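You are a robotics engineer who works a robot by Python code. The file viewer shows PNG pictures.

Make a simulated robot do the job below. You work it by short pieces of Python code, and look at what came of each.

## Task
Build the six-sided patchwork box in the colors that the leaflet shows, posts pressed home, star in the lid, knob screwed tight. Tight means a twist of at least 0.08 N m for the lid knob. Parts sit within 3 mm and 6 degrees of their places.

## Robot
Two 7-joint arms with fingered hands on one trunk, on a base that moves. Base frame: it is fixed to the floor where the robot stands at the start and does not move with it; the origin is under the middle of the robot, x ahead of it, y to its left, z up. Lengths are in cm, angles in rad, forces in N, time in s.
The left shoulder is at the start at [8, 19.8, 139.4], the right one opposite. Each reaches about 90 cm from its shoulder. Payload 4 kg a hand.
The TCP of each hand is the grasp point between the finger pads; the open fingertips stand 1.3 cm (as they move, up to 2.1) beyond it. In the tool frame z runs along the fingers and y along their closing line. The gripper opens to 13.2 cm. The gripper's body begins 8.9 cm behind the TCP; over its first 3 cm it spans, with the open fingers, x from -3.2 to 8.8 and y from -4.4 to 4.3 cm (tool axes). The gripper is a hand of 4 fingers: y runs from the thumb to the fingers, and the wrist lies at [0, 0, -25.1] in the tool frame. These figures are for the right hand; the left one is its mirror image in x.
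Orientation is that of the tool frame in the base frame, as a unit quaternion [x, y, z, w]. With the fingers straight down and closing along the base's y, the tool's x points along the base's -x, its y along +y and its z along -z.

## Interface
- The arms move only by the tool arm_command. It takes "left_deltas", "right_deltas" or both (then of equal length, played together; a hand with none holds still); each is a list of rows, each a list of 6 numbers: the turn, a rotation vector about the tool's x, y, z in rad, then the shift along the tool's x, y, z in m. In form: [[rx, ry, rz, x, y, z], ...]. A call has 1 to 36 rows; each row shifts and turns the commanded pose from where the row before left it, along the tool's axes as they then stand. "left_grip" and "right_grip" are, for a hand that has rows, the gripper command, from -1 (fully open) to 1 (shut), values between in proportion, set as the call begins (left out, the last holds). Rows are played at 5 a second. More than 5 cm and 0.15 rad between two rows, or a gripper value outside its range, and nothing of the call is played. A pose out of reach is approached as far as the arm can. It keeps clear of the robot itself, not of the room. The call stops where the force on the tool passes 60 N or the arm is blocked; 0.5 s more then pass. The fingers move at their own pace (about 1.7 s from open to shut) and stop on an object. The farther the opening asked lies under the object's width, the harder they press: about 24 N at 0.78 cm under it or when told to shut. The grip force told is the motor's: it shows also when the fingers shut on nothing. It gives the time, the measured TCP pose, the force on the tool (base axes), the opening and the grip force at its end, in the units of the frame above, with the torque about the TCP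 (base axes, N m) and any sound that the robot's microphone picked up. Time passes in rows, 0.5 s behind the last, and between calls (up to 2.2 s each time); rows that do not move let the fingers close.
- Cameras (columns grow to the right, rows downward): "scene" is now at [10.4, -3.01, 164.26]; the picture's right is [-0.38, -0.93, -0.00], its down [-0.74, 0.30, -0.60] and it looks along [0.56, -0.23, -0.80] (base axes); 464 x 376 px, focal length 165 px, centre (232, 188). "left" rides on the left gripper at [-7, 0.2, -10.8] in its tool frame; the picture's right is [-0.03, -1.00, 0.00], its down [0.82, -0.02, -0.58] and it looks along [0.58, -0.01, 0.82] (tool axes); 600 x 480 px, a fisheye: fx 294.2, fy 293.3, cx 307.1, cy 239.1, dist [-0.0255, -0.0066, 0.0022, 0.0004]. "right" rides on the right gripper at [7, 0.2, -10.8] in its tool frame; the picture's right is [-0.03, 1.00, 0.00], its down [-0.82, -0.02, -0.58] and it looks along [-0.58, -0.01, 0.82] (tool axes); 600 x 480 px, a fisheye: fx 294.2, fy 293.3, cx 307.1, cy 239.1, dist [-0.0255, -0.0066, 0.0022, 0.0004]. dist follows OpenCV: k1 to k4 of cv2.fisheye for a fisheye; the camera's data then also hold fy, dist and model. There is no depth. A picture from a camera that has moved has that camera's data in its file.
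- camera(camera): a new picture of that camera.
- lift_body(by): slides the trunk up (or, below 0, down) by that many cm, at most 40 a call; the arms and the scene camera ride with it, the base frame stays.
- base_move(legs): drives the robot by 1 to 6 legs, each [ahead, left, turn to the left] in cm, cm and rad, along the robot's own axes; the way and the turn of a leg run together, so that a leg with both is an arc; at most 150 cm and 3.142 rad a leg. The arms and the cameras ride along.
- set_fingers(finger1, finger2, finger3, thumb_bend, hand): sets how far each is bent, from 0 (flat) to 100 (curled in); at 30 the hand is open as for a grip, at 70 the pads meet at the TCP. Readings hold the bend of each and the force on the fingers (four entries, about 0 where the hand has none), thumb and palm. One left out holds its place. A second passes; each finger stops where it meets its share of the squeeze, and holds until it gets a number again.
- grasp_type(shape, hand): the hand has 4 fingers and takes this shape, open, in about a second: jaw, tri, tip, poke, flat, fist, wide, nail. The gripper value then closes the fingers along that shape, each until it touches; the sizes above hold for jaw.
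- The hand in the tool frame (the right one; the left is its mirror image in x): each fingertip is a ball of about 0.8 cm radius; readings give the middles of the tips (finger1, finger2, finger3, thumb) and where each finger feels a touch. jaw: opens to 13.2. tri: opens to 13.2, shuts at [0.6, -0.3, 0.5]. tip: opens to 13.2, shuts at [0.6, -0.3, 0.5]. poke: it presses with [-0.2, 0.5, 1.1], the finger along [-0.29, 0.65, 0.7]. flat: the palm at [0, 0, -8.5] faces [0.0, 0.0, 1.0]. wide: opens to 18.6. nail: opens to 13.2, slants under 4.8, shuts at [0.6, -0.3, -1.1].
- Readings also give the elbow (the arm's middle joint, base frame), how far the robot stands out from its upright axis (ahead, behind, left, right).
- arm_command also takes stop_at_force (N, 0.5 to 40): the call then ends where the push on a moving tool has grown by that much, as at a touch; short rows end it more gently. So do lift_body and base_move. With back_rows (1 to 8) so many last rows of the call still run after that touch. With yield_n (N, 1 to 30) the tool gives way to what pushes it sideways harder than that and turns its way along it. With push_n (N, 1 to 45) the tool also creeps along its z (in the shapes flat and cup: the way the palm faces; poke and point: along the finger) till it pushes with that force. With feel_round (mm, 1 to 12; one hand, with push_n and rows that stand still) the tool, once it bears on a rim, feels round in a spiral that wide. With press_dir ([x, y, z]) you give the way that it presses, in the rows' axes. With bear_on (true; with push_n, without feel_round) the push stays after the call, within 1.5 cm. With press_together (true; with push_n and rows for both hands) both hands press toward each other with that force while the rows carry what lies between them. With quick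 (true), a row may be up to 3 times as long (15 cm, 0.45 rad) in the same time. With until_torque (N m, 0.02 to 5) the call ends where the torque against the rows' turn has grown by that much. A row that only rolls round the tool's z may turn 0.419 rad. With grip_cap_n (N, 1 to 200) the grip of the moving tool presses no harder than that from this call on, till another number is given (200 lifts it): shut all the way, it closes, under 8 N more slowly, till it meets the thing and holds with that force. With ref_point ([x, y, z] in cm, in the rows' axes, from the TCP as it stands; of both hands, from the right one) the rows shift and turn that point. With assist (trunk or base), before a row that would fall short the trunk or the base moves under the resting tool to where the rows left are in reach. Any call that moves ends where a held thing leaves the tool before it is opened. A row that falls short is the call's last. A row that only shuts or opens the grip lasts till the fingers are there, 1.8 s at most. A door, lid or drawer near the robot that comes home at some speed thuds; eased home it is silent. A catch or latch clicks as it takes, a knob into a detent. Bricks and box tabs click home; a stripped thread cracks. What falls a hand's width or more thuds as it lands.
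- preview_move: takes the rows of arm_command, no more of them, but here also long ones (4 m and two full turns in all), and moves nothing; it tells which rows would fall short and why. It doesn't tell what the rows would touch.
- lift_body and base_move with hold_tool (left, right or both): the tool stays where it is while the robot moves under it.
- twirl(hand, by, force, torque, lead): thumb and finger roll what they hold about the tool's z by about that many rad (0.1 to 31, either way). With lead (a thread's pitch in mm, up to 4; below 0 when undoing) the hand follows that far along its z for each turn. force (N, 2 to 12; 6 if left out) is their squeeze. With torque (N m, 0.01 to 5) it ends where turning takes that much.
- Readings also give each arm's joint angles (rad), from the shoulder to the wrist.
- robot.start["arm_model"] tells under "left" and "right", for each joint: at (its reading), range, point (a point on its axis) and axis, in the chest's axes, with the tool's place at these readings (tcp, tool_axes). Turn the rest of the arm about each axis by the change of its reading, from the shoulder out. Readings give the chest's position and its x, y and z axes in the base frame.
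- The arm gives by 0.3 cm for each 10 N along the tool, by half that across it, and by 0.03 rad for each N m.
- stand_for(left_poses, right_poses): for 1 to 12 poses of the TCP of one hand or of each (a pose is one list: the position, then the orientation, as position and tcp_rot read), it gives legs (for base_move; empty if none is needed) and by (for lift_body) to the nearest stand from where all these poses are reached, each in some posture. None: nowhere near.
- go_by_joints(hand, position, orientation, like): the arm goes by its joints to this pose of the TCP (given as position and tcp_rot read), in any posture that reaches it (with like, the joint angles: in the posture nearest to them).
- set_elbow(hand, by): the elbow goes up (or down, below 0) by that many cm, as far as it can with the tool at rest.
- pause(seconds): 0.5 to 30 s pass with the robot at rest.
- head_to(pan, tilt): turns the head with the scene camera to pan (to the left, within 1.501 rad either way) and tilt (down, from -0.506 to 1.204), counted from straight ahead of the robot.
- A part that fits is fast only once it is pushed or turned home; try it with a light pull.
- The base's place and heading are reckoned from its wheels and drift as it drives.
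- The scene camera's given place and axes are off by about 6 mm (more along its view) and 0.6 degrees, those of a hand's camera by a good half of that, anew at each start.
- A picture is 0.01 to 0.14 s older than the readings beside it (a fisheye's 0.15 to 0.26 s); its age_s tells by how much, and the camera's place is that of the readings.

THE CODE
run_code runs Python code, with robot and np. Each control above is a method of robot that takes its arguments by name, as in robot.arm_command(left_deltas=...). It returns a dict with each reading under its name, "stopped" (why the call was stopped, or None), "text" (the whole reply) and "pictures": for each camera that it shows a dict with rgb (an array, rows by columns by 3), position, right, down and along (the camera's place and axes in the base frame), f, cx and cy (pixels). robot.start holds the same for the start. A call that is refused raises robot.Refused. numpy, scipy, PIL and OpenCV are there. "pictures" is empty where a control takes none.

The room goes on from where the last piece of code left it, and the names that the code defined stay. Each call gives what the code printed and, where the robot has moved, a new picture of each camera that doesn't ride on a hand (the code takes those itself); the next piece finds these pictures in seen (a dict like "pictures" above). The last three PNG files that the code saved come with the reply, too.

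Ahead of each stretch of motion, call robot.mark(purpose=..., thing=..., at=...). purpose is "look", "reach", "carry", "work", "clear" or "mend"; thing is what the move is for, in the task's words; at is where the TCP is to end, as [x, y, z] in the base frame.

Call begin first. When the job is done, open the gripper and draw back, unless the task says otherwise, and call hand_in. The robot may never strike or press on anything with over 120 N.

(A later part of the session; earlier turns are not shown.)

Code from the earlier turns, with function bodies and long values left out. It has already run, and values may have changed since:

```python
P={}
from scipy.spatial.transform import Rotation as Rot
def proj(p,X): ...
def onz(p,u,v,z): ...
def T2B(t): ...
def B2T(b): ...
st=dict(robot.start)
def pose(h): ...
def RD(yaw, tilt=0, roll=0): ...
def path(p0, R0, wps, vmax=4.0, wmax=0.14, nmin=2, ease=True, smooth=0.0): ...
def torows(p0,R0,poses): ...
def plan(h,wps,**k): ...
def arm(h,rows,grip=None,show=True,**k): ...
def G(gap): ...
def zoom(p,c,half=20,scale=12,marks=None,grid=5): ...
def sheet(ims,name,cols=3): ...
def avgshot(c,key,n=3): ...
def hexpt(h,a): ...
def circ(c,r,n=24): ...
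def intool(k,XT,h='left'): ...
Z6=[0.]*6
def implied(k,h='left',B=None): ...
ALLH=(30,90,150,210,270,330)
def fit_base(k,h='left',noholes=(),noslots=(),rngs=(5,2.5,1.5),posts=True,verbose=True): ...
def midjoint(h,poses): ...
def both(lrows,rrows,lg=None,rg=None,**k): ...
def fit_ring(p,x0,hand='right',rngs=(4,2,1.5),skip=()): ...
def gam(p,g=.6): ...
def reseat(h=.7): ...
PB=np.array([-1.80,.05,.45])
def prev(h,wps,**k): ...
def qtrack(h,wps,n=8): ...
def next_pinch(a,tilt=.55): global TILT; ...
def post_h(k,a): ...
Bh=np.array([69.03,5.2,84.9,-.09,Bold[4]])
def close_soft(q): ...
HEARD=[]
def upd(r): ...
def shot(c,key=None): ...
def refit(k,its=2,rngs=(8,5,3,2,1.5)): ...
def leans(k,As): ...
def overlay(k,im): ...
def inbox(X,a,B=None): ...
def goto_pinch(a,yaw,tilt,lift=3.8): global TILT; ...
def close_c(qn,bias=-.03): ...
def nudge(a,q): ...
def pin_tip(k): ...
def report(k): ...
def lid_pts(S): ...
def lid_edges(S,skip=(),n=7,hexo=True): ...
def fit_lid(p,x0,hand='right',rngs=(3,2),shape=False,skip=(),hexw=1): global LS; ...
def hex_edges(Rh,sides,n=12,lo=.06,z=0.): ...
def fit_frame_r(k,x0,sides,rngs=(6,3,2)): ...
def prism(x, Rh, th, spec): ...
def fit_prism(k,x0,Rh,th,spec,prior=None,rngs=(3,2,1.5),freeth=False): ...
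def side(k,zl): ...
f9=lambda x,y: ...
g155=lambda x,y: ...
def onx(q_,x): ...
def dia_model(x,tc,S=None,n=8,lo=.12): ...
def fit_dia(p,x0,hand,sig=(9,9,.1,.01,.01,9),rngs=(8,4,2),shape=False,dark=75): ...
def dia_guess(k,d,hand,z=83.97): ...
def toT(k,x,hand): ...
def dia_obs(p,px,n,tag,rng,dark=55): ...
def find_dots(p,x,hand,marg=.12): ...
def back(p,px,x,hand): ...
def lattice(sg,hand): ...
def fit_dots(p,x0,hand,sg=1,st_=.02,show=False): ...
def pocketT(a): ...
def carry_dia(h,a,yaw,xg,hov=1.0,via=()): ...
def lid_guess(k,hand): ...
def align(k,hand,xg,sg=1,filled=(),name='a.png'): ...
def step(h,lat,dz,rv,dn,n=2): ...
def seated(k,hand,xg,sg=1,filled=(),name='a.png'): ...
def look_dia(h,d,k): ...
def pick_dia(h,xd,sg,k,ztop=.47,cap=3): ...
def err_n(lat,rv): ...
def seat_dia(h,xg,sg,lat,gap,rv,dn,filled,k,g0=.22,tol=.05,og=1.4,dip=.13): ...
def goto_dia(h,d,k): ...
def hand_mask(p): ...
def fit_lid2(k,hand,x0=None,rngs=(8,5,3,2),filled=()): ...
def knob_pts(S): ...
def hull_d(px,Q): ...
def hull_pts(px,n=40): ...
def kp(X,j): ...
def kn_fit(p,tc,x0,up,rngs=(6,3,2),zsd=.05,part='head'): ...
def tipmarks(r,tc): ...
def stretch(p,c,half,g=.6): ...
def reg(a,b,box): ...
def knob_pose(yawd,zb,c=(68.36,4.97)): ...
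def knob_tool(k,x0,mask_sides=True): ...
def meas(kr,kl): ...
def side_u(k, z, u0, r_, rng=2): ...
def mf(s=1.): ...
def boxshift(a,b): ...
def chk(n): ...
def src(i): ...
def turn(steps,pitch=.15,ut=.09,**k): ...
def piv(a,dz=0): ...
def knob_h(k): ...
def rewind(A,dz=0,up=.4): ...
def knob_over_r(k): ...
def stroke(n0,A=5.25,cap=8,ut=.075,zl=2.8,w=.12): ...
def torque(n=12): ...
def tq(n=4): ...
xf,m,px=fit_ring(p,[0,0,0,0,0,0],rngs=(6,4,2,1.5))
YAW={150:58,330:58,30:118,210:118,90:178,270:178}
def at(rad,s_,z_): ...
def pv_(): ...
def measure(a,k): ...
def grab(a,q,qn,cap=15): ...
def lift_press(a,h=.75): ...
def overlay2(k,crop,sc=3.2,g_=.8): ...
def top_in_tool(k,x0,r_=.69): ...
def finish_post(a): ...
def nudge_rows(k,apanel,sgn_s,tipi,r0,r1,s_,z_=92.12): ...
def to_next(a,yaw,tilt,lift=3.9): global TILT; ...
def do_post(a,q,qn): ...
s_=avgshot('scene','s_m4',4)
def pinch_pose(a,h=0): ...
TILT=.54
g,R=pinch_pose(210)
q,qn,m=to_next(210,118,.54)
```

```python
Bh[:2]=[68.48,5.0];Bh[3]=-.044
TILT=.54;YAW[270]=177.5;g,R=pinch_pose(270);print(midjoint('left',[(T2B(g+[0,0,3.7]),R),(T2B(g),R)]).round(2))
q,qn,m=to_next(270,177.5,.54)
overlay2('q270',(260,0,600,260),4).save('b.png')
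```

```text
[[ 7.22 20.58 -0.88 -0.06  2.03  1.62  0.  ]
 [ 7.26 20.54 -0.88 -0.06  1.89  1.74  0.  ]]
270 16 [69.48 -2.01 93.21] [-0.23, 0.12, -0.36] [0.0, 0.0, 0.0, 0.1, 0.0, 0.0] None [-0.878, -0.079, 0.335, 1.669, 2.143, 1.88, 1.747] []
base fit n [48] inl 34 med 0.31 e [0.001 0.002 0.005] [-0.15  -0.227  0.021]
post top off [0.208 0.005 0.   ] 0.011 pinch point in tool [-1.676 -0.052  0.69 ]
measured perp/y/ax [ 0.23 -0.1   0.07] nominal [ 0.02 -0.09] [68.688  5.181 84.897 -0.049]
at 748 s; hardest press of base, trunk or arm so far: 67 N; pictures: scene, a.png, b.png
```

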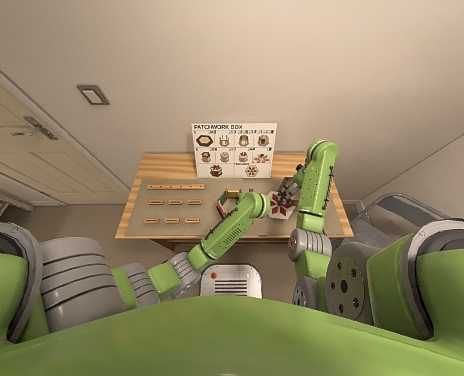

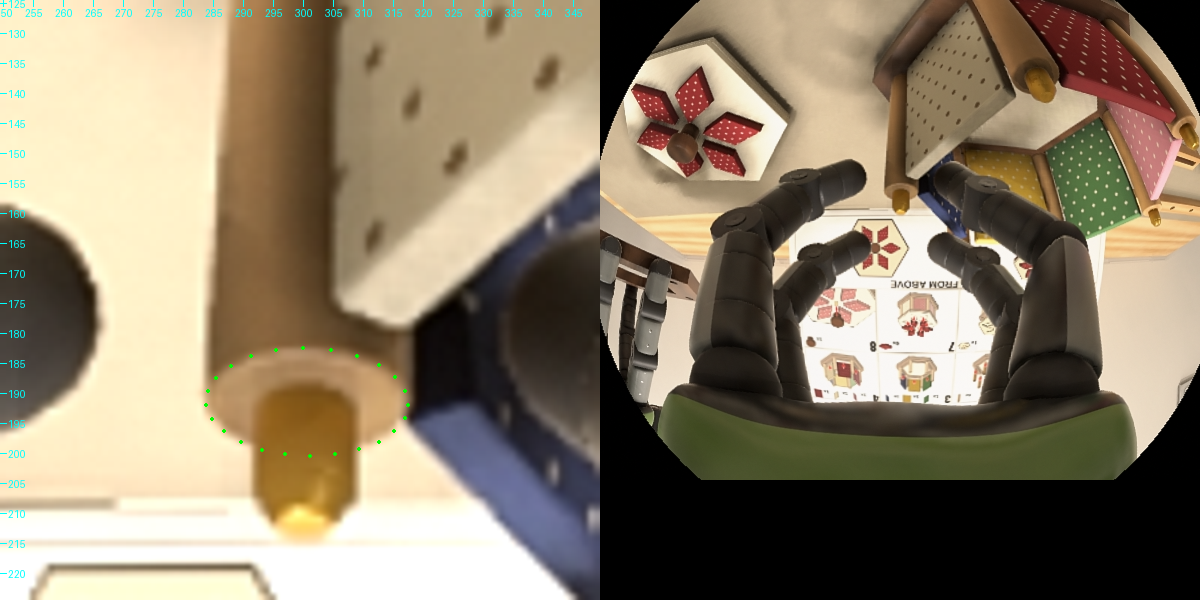

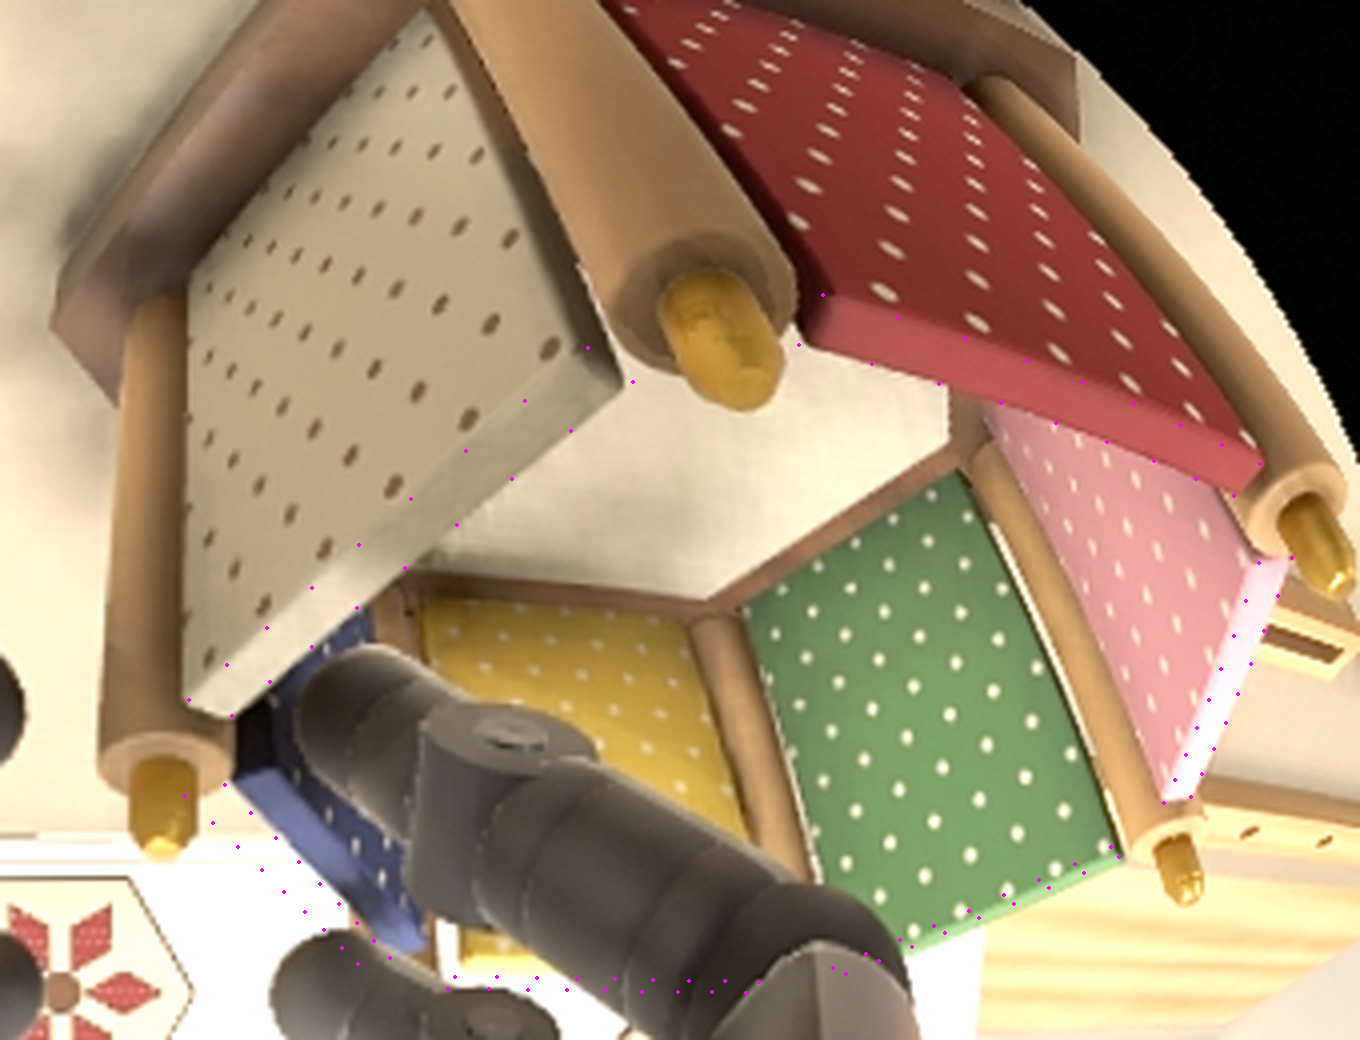

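```python
do_post(270,qn+.05*pv_(),qn+.03*pv_())
```

```text
base fit n [47] inl 30 med 0.52 e [0.    0.002 0.005] [-0.014 -0.108 -0.11 ]
t5 top off [ 0.1 -0.1  0. ] 0.01 in tool [-1.53  0.16 -0.05] implied [68.55  5.06 85.03 -0.05]
shift [ 0.03 -0.09  0.02] forces [13.6, 0.1, 0.1, 0.1, 13.6, 0.1] [-0.01, -0.02, -0.1] touch off -0.1 post perp -0.02
lift 0.77 [-0.2 -0.1  0.9] None [13.5, 0.1, 0.0, 0.0, 13.5, 0.1]
   >>> HEARD snap
press -0.18 [-0.4  0.4  2.1] True snap [14.2, 0.1, 0.1, 0.1, 14.9, 0.1]
open 2.85 [0.0, 0.0, 0.1, 0.0, 0.1, 0.0] None
DONE [150, 330, 30, 210, 270]
at 756 s; hardest press of base, trunk or arm so far: 67 N; pictures: scene, a.png
```

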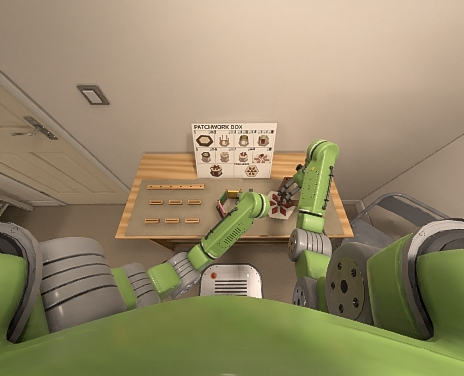

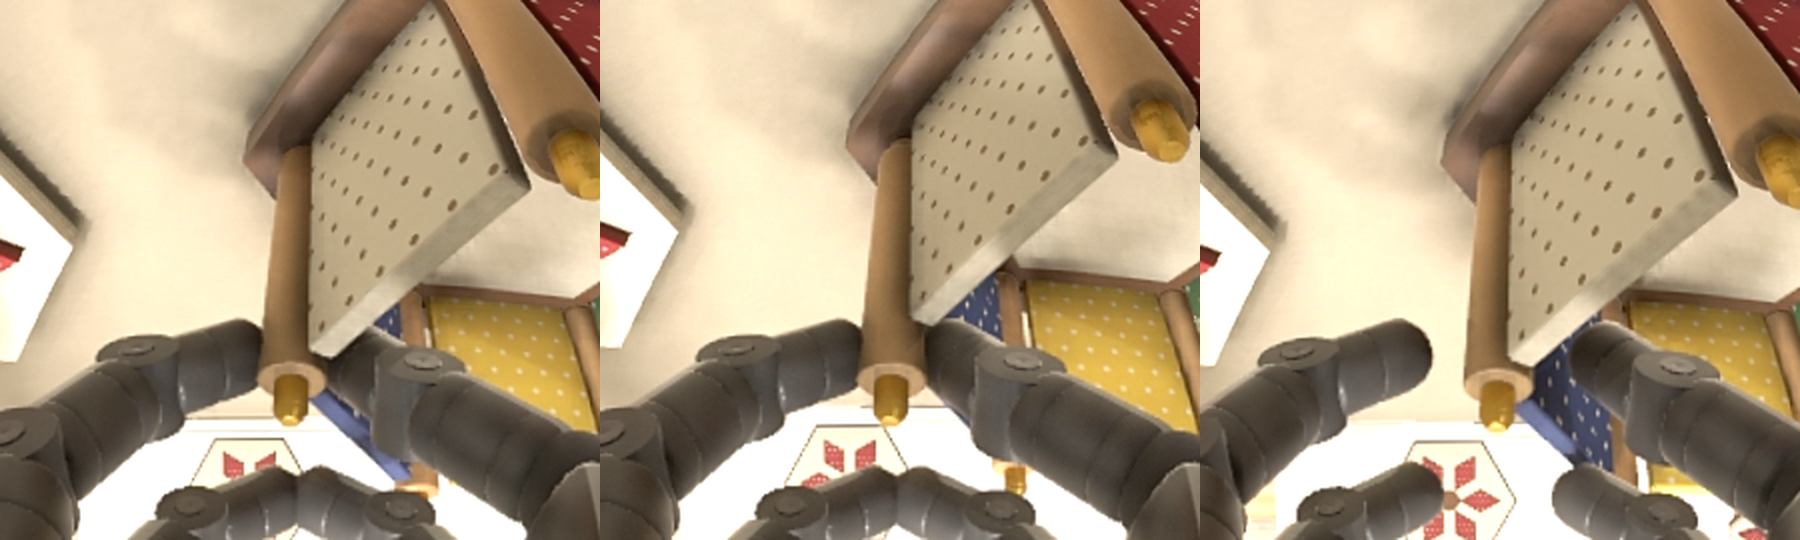

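```python
Bh[:2]=[68.52,5.04];Bh[3]=-.047
fit_base('t7',noholes=ALLH,noslots=(0,60,120,180,240,300),rngs=(7,4,2.5,1.5));overlay2('t7',(260,0,600,260),3).save('c.png')
TILT=.52;YAW[90]=177.3;g,R=pinch_pose(90);print(midjoint('left',[(T2B(g+[0,0,3.7]),R),(T2B(g),R)]).round(2))
q,qn,m=to_next(90,177.3,.52)
overlay2('q90',(0,0,340,260),4).save('b.png')
```

```text
base fit n [54] inl 45 med 0.23 e [ 0.001 -0.    -0.   ] [ 0.015 -0.031 -0.028]
[[ 2.89 22.67 -0.52 -0.35  1.94  1.36  0.  ]
 [ 2.97 22.63 -0.52 -0.34  1.79  1.46  0.  ]]
90 13 [70.45 11.86 93.14] [-0.08, -0.19, 0.01] [0.0, 0.0, 0.0, 0.0, 0.1, 0.0] None [-0.515, -0.34, 0.358, 1.93, 2.36, 1.782, 1.461] []
base fit n [37] inl 32 med 0.33 e [ 0.     0.002 -0.001] [-0.092 -0.04  -0.066]
post top off [0.065 0.002 0.   ] 0.014 pinch point in tool [-1.804 -0.021  0.368]
measured perp/y/ax [-0.04 -0.07 -0.14] nominal [-0.11 -0.07] [68.645  5.093 84.98  -0.046]
at 759 s; hardest press of base, trunk or arm so far: 67 N; pictures: scene, c.png, a.png, b.png
```

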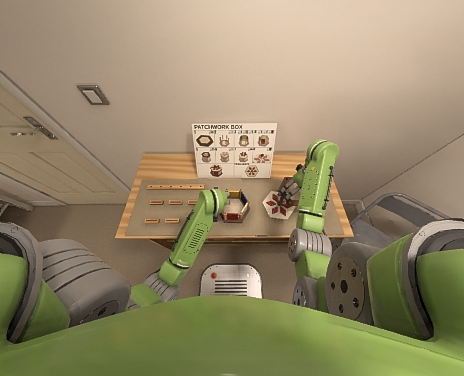

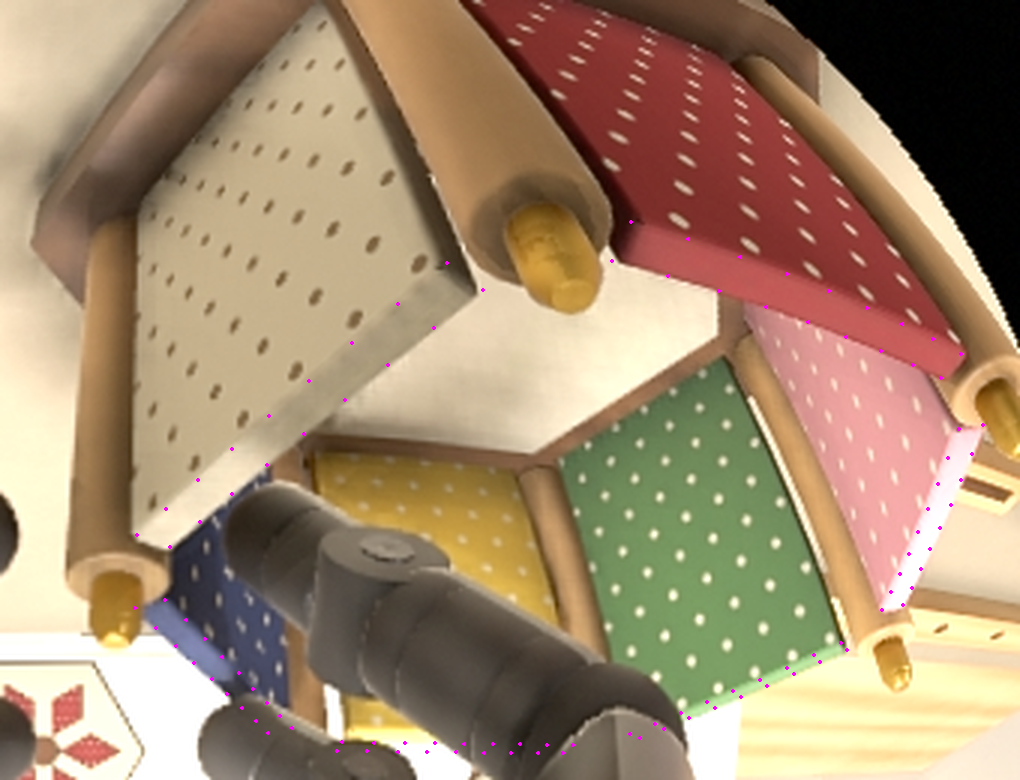

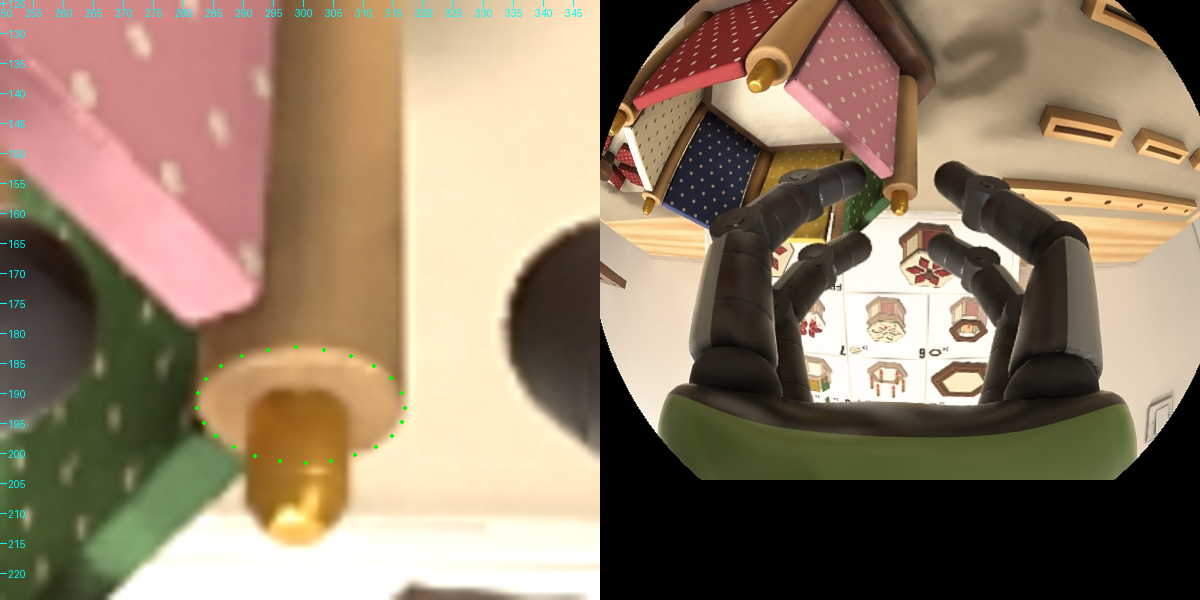

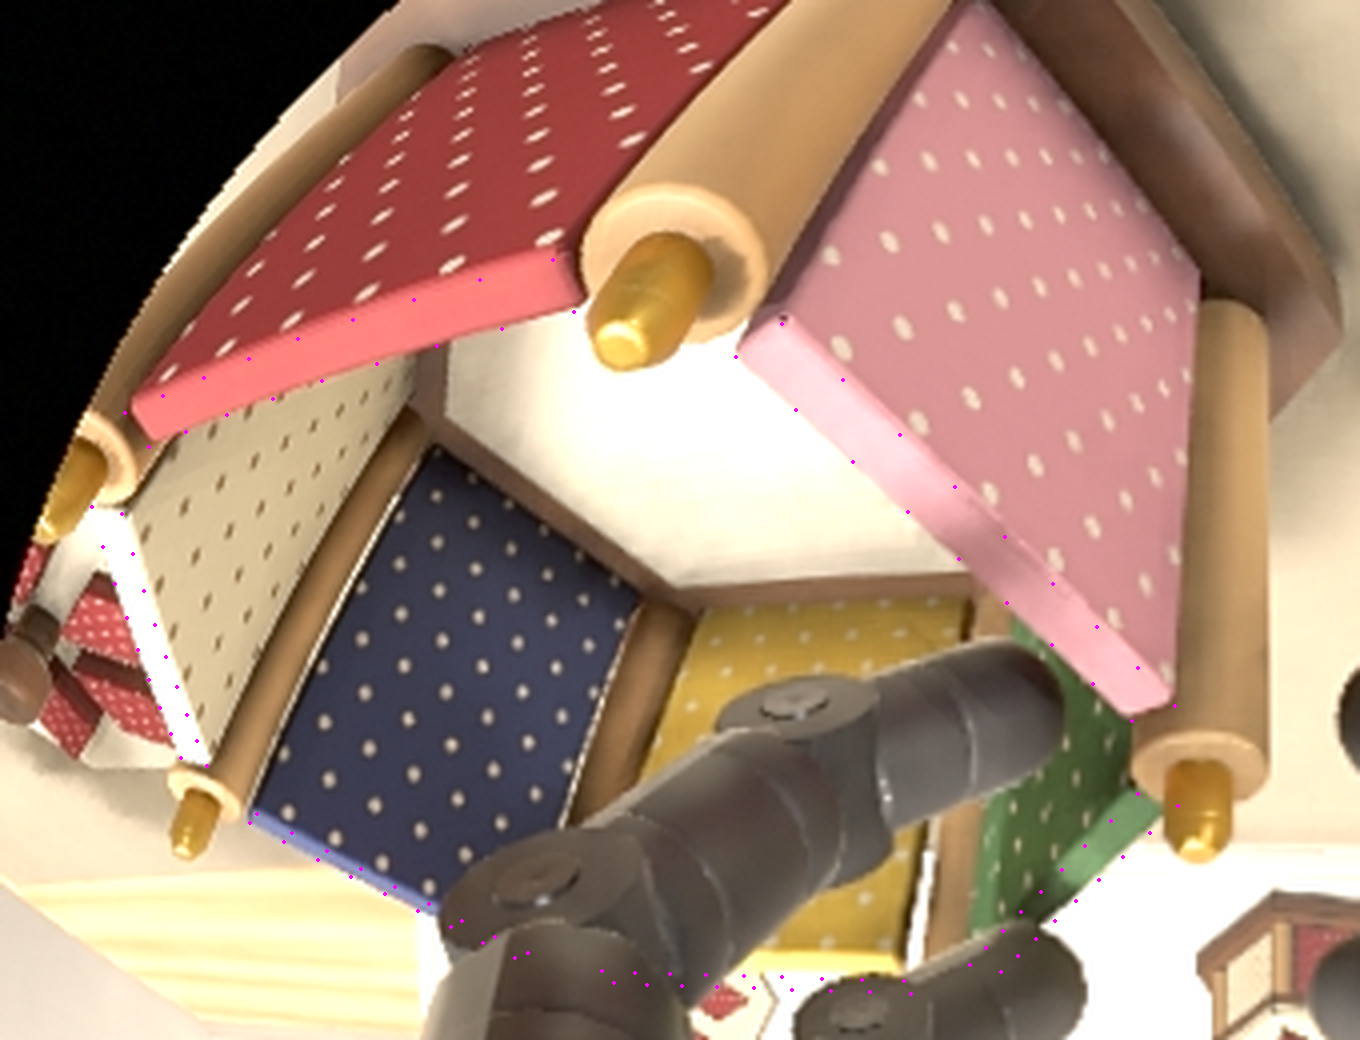

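```python
do_post(90,q+.05*pv_(),qn+.05*pv_())
fit_base('t7',noholes=ALLH,noslots=(0,60,120,180,240,300),rngs=(7,4,2.5,1.5));print(implied('t7').round(3));overlay2('t7',(0,0,340,260),4).save('b.png');print(HEARD[4:])
```

```text
base fit n [37] inl 31 med 0.3 e [ 0.001  0.001 -0.   ] [-0.127 -0.022  0.027]
t5 top off [ 0.11 -0.08  0.  ] 0.018 in tool [-1.49  0.09 -0.04] implied [68.66  5.05 84.89 -0.05]
shift [-0.05 -0.07 -0.03] forces [13.8, 0.1, 0.1, 0.2, 14.1, 0.0] [-0.04, 0.04, 0.18] touch off -0.03 post perp 0.06
lift 0.67 [ 0.   0.4 -0.2] None [13.8, 0.0, 0.0, 0.0, 14.0, 0.1]
   >>> HEARD snap
press -0.23 [-0.4  1.7  2.6] True snap [14.3, 0.0, 0.1, 0.0, 15.9, 0.1]
open 2.66 [0.1, 0.0, 0.0, 0.0, 0.0, 0.1] None
DONE [150, 330, 30, 210, 270, 90]
base fit n [28] inl 26 med 0.21 e [-0.     0.001 -0.   ] [0.006 0.098 0.09 ]
[68.522  4.951 84.809 -0.047]
[(562.6, 'pop, pop, pop, pop, pop, pop'), (709.5, 'snap'), (719.9, 'snap'), (733.8, 'snap'), (743.2, 'snap'), (754.3, 'snap'), (764.9, 'snap')]
at 767 s; hardest press of base, trunk or arm so far: 67 N; pictures: scene, a.png, b.png
```

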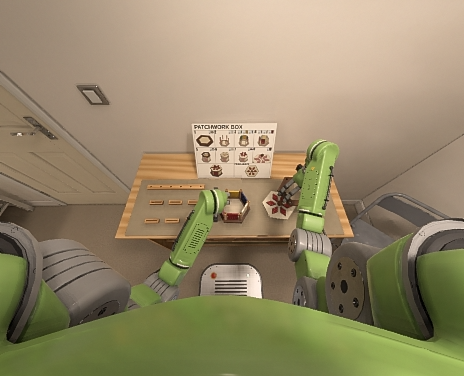

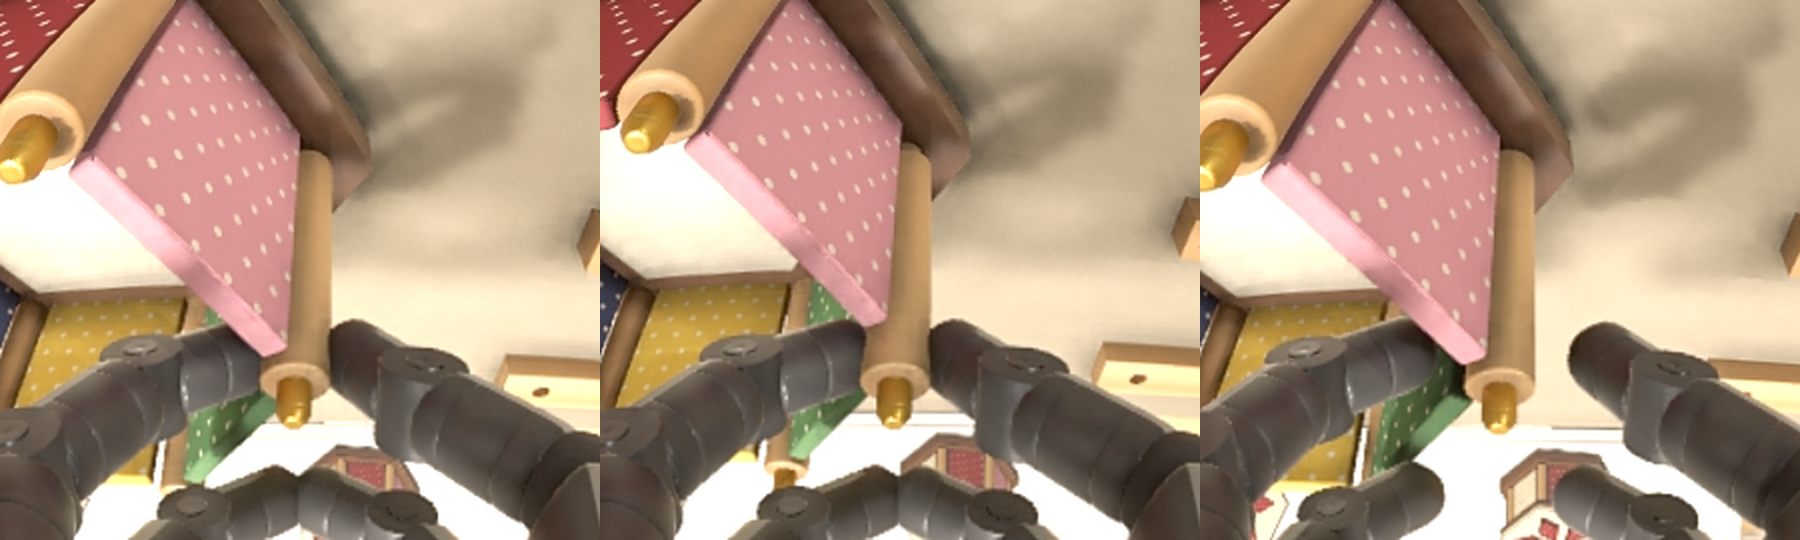

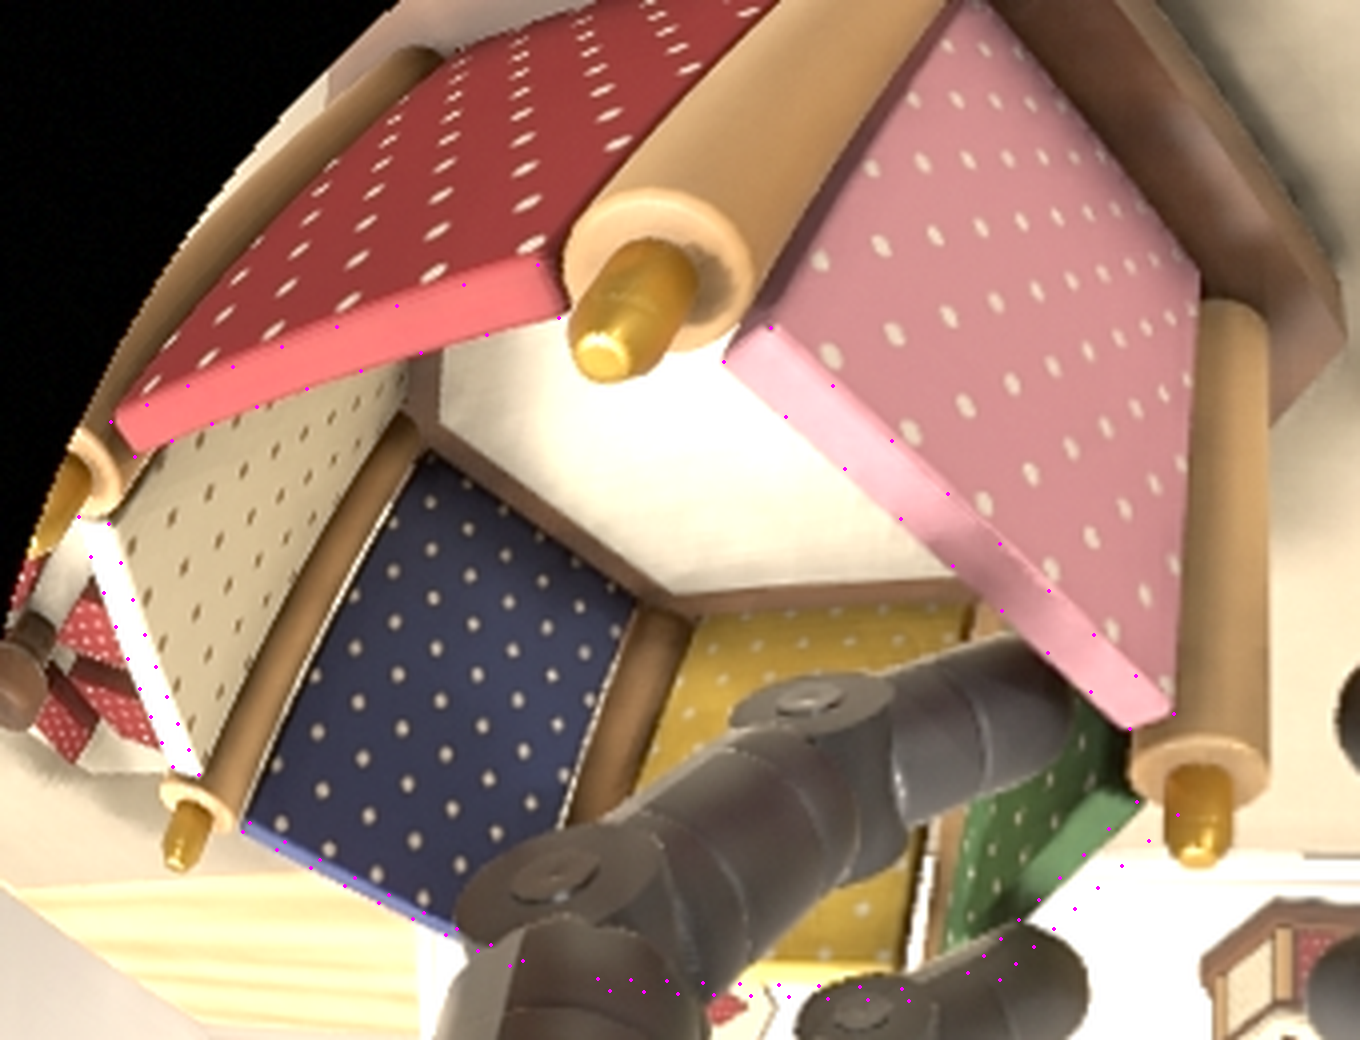

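```python
avgshot('left','t8',3);fit_base('t8',noholes=ALLH,noslots=(0,60,120,180,240,300),rngs=(7,4,2.5,1.5));print(implied('t8').round(3));overlay2('t8',(140,140,340,260),7).save('a.png')
```

```text
base fit n [30] inl 28 med 0.15 e [ 0.     0.001 -0.001] [0.008 0.102 0.102]
[68.533  4.953 84.802 -0.046]
at 767 s; hardest press of base, trunk or arm so far: 67 N; pictures: a.png
```

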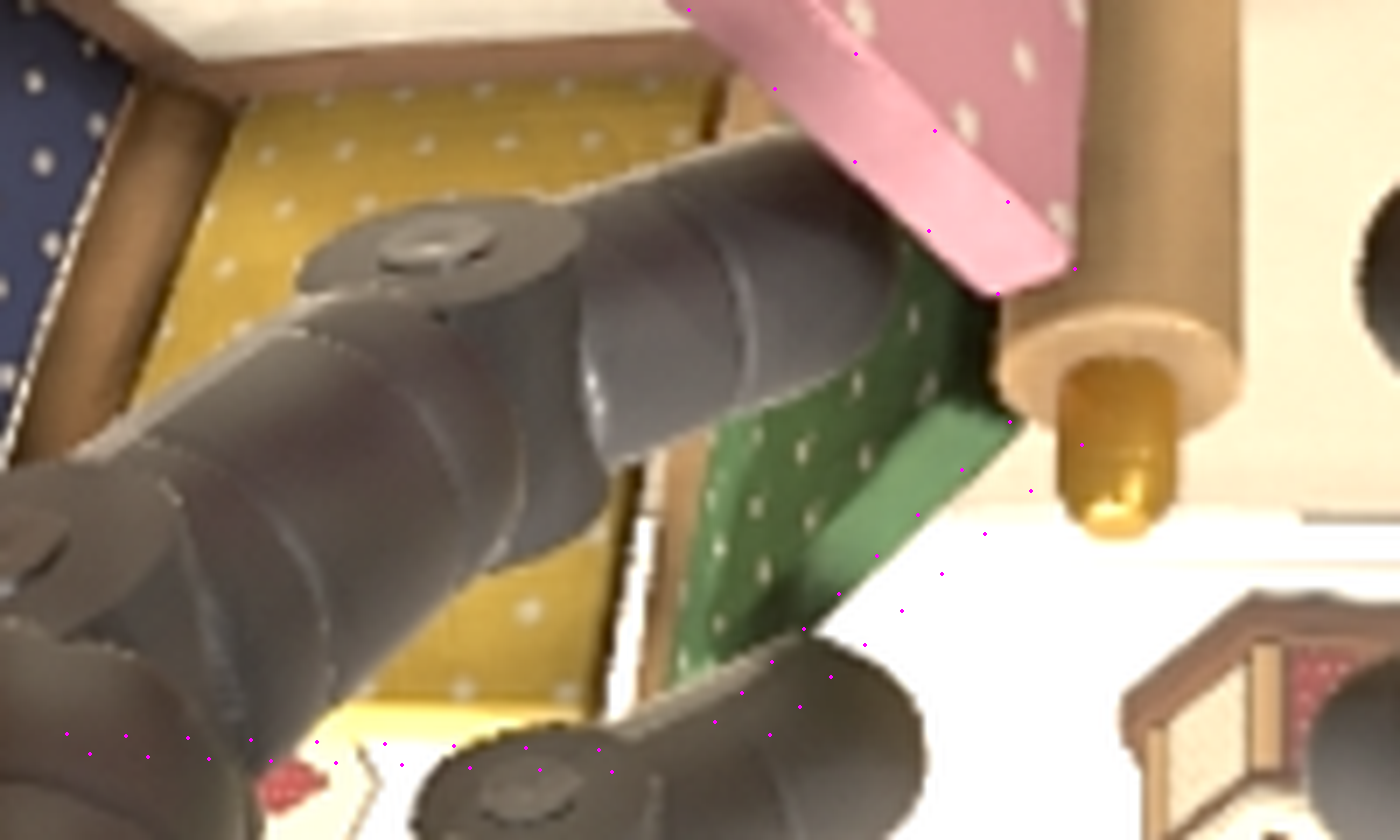

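```python
Bh[:2]=[68.54,5.02]
def fingers_pts(gap=2.7):
    out=[]
    for x_ in(-1.8,1.8):
        for sg in(1,-1):
            y0=gap/2+.8
            for s_ in np.linspace(0,1,5): out.append([x_,sg*(y0+2.2*s_),.5-.3*s_])
            for s_ in np.linspace(.25,1,3): out.append([x_,sg*(y0+2.2+1.4*s_),.2-2.6*s_])
    return np.array(out)
FP=fingers_pts()
def clear_posts(ps):
    o=[]
    for pp_,RR in ps:
        X=np.array([B2T(pp_+RR@f) for f in FP]);m=9
        for a in range(30,390,60):
            dh=np.linalg.norm(X[:,:2]-hexpt(Bh,a)[:2],axis=1)
            for r_,zt_ in((.69,92.42),(.3,93.42)): m=min(m,np.hypot(np.clip(dh-r_,0,None),np.clip(X[:,2]-zt_,0,None)).min()-.8)
        o.append(m)
    return np.round(o,1)
def nudge_ps(p_,R_,R,apanel,sgn_s,tip,r0,r1,s_,z_=92.2,off=np.zeros(3)):
    t_=np.radians(apanel)+Bh[3];er=np.array([np.cos(t_),np.sin(t_),0]);et=sgn_s*np.array([-np.sin(t_),np.cos(t_),0]);c0=np.r_[Bh[:2],0]
    at=lambda rad,z:c0+rad*er+s_*et+[0,0,z]-B2T(R@tip)+off
    A_,B_,C_=at(r0,95.5),at(r0,z_),at(r1,z_);bk=np.sign(r0-r1)*.35*er;p0=B2T(p_)
    w=([(T2B(np.r_[p0[:2],A_[2]+.2]),R_)] if p0[2]<A_[2]-1 else [])+[(T2B(A_),R),(T2B(B_),R)]
    ps=path(p_,R_,w,smooth=.3,vmax=1.8)+[(T2B(B_+(C_-B_)*f),R) for f in(.25,.5,.75,1,1)]
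    return ps+path(T2B(C_),R,[(T2B(C_+bk+[0,0,1]),R),(T2B(C_+bk+[0,0,3.4]),R)],smooth=.3,vmax=1.6),C_
pl,Rl=pose('left');tip=np.array([-1.8,2.1,.5])
ps1,C1=nudge_ps(pl,Rl,Rl,60,1,tip,4.3,5.1,1.1)
R2=RD(np.radians(117.3),.47);ps2,C2=nudge_ps(ps1[-1][0],Rl,R2,0,1,tip,4.25,5.1,1.1,z_=92.28)
print(len(ps1),clear_posts(ps1));print(len(ps2),clear_posts(ps2))
rows1=torows(pl,Rl,ps1);rows2=torows(ps1[-1][0],Rl,ps2)
print(robot.preview_move(left_deltas=rows1)['text'][:30]);print(midjoint('left',ps1[::4]+ps2[::3]).round(2)[:,2:])
```

```text
17 [0.6 1.  1.7 1.7 0.9 0.5 0.5 0.7 0.7 0.6 0.5 0.5 0.8 1.2 1.6 2.  2.2]
22 [2.2 2.4 2.8 3.3 2.8 2.1 1.6 1.5 1.6 0.9 0.5 0.4 0.6 0.6 0.5 0.4 0.4 0.7 1.3 1.6 2.1 2.3]
every row is in reach
left fin
[[-0.51 -0.34  1.8   1.45  0.  ]
 [-0.51 -0.3   1.87  1.41  0.  ]
 [-0.5  -0.3   1.8   1.44  0.  ]
 [-0.49 -0.3   1.81  1.42  0.  ]
 [-0.5  -0.31  1.94  1.35  0.  ]
 [-0.49 -0.3   1.92  1.3   0.  ]
 [-0.39 -0.25  1.9   0.91  0.  ]
 [-0.31 -0.15  1.98  0.46  0.  ]
 [-0.28 -0.05  2.01  0.18  0.  ]
 [-0.28  0.12  2.    0.18  0.  ]
 [-0.27  0.19  2.    0.18  0.  ]
 [-0.28  0.18  2.06  0.16  0.  ]
 [-0.28  0.18  2.15  0.13  0.  ]]
at 767 s; hardest press of base, trunk or arm so far: 67 N; pictures: scene
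```

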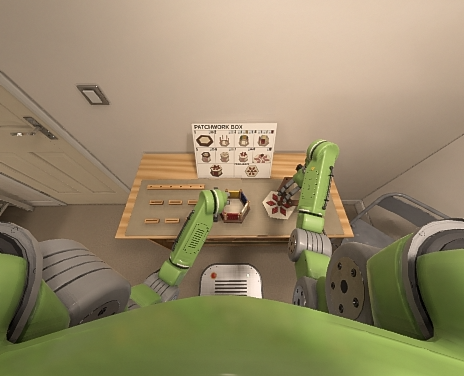

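```python
robot.mark(purpose='mend',thing='green panel',at=T2B(C1).round(2).tolist())
r=arm('left',rows1,show=False);print(r['stopped'],r['left_finger forces']);assert not r['stopped'] and not r.get('heard')
pl,Rl=pose('left');ps2,C2=nudge_ps(pl,Rl,R2,0,1,tip,4.25,5.1,1.1,z_=92.28);rows2=torows(pl,Rl,ps2)+[Z6]*3
t=robot.preview_move(left_deltas=rows2)['text'];assert t.startswith('every row'),t
robot.mark(purpose='mend',thing='yellow panel',at=T2B(C2).round(2).tolist())
r=arm('left',rows2,show=False);print(r['stopped'],r['left_finger forces'],[k for k in r if 'reach' in k])
avgshot('left','t9',3);fit_base('t9',noholes=ALLH,noslots=(0,60,120,180,240,300),rngs=(7,4,2.5,1.5));print(implied('t9').round(3));overlay2('t9',(40,0,380,260),4).save('a.png')
```

```text
None [0.1, 0.1, 0.0, 0.0, 0.0, 0.0]
None [0.1, 0.0, 0.0, 0.0, 0.1, 0.1] []
base fit n [46] inl 42 med 0.19 e [ 0.    -0.001 -0.001] [ 0.059 -0.036 -0.086]
[68.468  5.039 84.997 -0.046]
at 776 s; hardest press of base, trunk or arm so far: 67 N; pictures: scene, a.png
```

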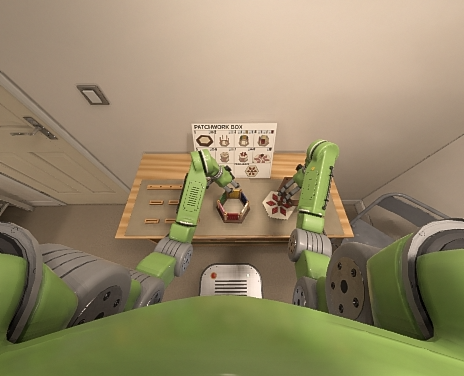

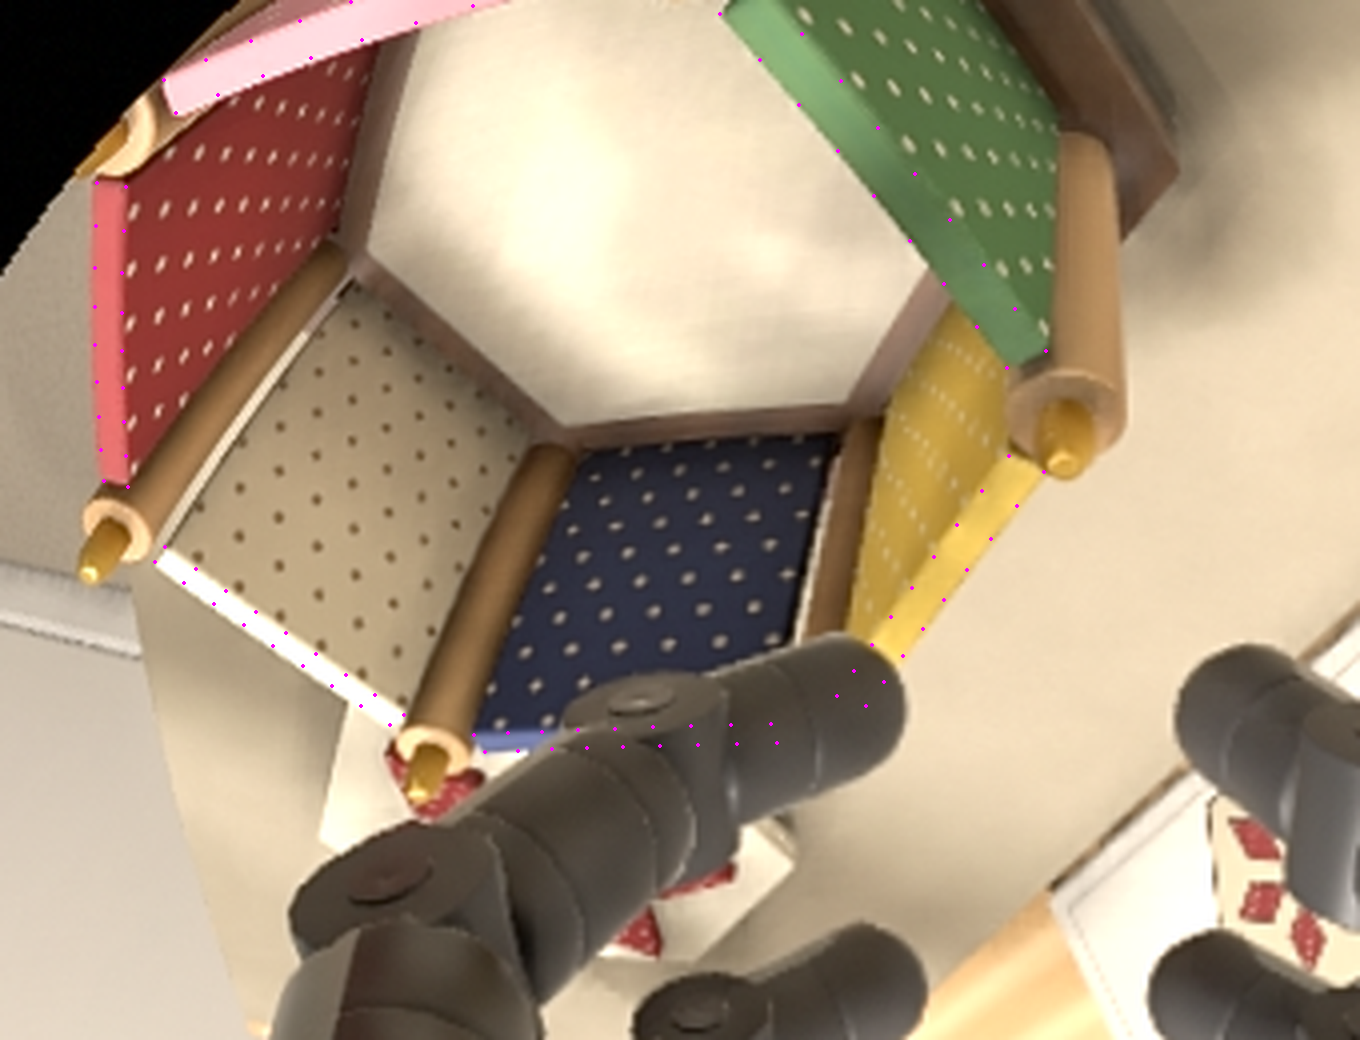

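```python
s145=src(145);exec(s145[:s145.index("pins,holes,tc,px,pf,B=meas('rh')")].replace('def meas(','def meas_f('))
p=avgshot('right','rm2',3);xf,m,px=fit_ring(p,xf);print(xf.round(3),m,st['right_finger forces'])
RL=RD(np.radians(97),.45);gl=np.array([68.4,23,96.4])
Rfr=RD(np.radians(30)-.046)@Rot.from_rotvec(xf[3:]).as_matrix().T
gr=np.array([68.53,4.9,95.2])-B2T(Rfr@np.r_[xf[:2],0]);print(gr)
p0=B2T(pose('left')[0])
L=plan('left',[(p0+[-1,3,.8],pose('left')[1]),(gl,RL)],smooth=.4,vmax=3.2)
Rr=[Z6]*2+plan('right',[(gr+[.3,-3,.9],Rfr),(gr,Rfr)],smooth=.4,vmax=3.3)+[Z6]*3
print(len(L),len(Rr),midjoint('left',[(T2B(gl),RL)]).round(2))
t=robot.preview_move(left_deltas=L+[Z6]*(len(Rr)-len(L)),right_deltas=Rr)['text'];assert t.startswith('every row'),t
robot.mark(purpose='carry',thing='top frame',at=T2B(gr-[0,0,.7]).round(2).tolist())
r=both(L,Rr,G(9))
avgshot('right','rh',4);avgshot('left','lh',3);Bh[:2]=[68.53,4.9];Bh[3]=-.046
def report(k):
    pins,holes,tc,px,pf,B=meas_f(k);t=pin_tip(k);X=onz(tc,*t,pins[210][2]);print('tip px',t.round(1),'near pin-hole',(X-holes[210]).round(3))
    print({a:(pins[a]-holes[a])[:2].round(2).tolist() for a in pins})
    sh30=[intool(k,B2T(x),'right') for x in circ(hexpt(B,30)+[0,0,7.5],.69,20)]
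    sheet([zoom(gam(P[k],.8),(312,59),16,19,np.vstack([px,proj(tc,pins[210]),t])),zoom(gam(P[k],.7),(316,292),16,19,proj(tc,np.array(sh30))),zoom(gam(P[k],.8),(312,185),100,3,pf,grid=0)],'a.png',3)
    zoom(gam(avgshot('left','lh2',3),.7),(280,265),90,8,grid=10).crop((0,300,1440,1200)).save('b.png');return pins,holes,B
pins,holes,B=report('rh')
```

```text
[ 0.149  0.079  0.06   0.007 -0.004 -0.005] 0.16876963590647606 [8.9, 8.7, 10.1, 0.0, 7.6, 0.0]
[68.698  4.898 95.199]
8 16 [[ 1.58 18.42  0.22 -0.39  2.55 -0.93  0.  ]]
t=779.6 stop=None
 left T[68.54 23.13 96.21] F[ 0.  -0.3 -1.2] M[ 0.02  0.02 -0.01] gap 8.84 gf 0.0
 right T[68.62  4.83 95.3 ] F[-0.4 -0.3 -1.5] M[ 0.02 -0.   -0.02] gap 14.53 gf 10.5
ring [ 0.129  0.059  0.104  0.001 -0.002 -0.008] floor [68.483  4.962 -0.043  5.018] 0.08
210 pin-hole (floor) [-0.09  0.1   0.77]
30 pin-hole (floor) [-0.09  0.12  0.8 ]
mean [-0.09  0.11  0.78]
tip px [313.   58.8] near pin-hole [-0.15   0.085  0.77 ]
{210: [-0.09, 0.1], 30: [-0.09, 0.12], 90: [-0.08, 0.11], 150: [-0.08, 0.1], 270: [-0.1, 0.1], 330: [-0.1, 0.11]}
at 780 s; hardest press of base, trunk or arm so far: 67 N; pictures: scene, a.png, b.png
```

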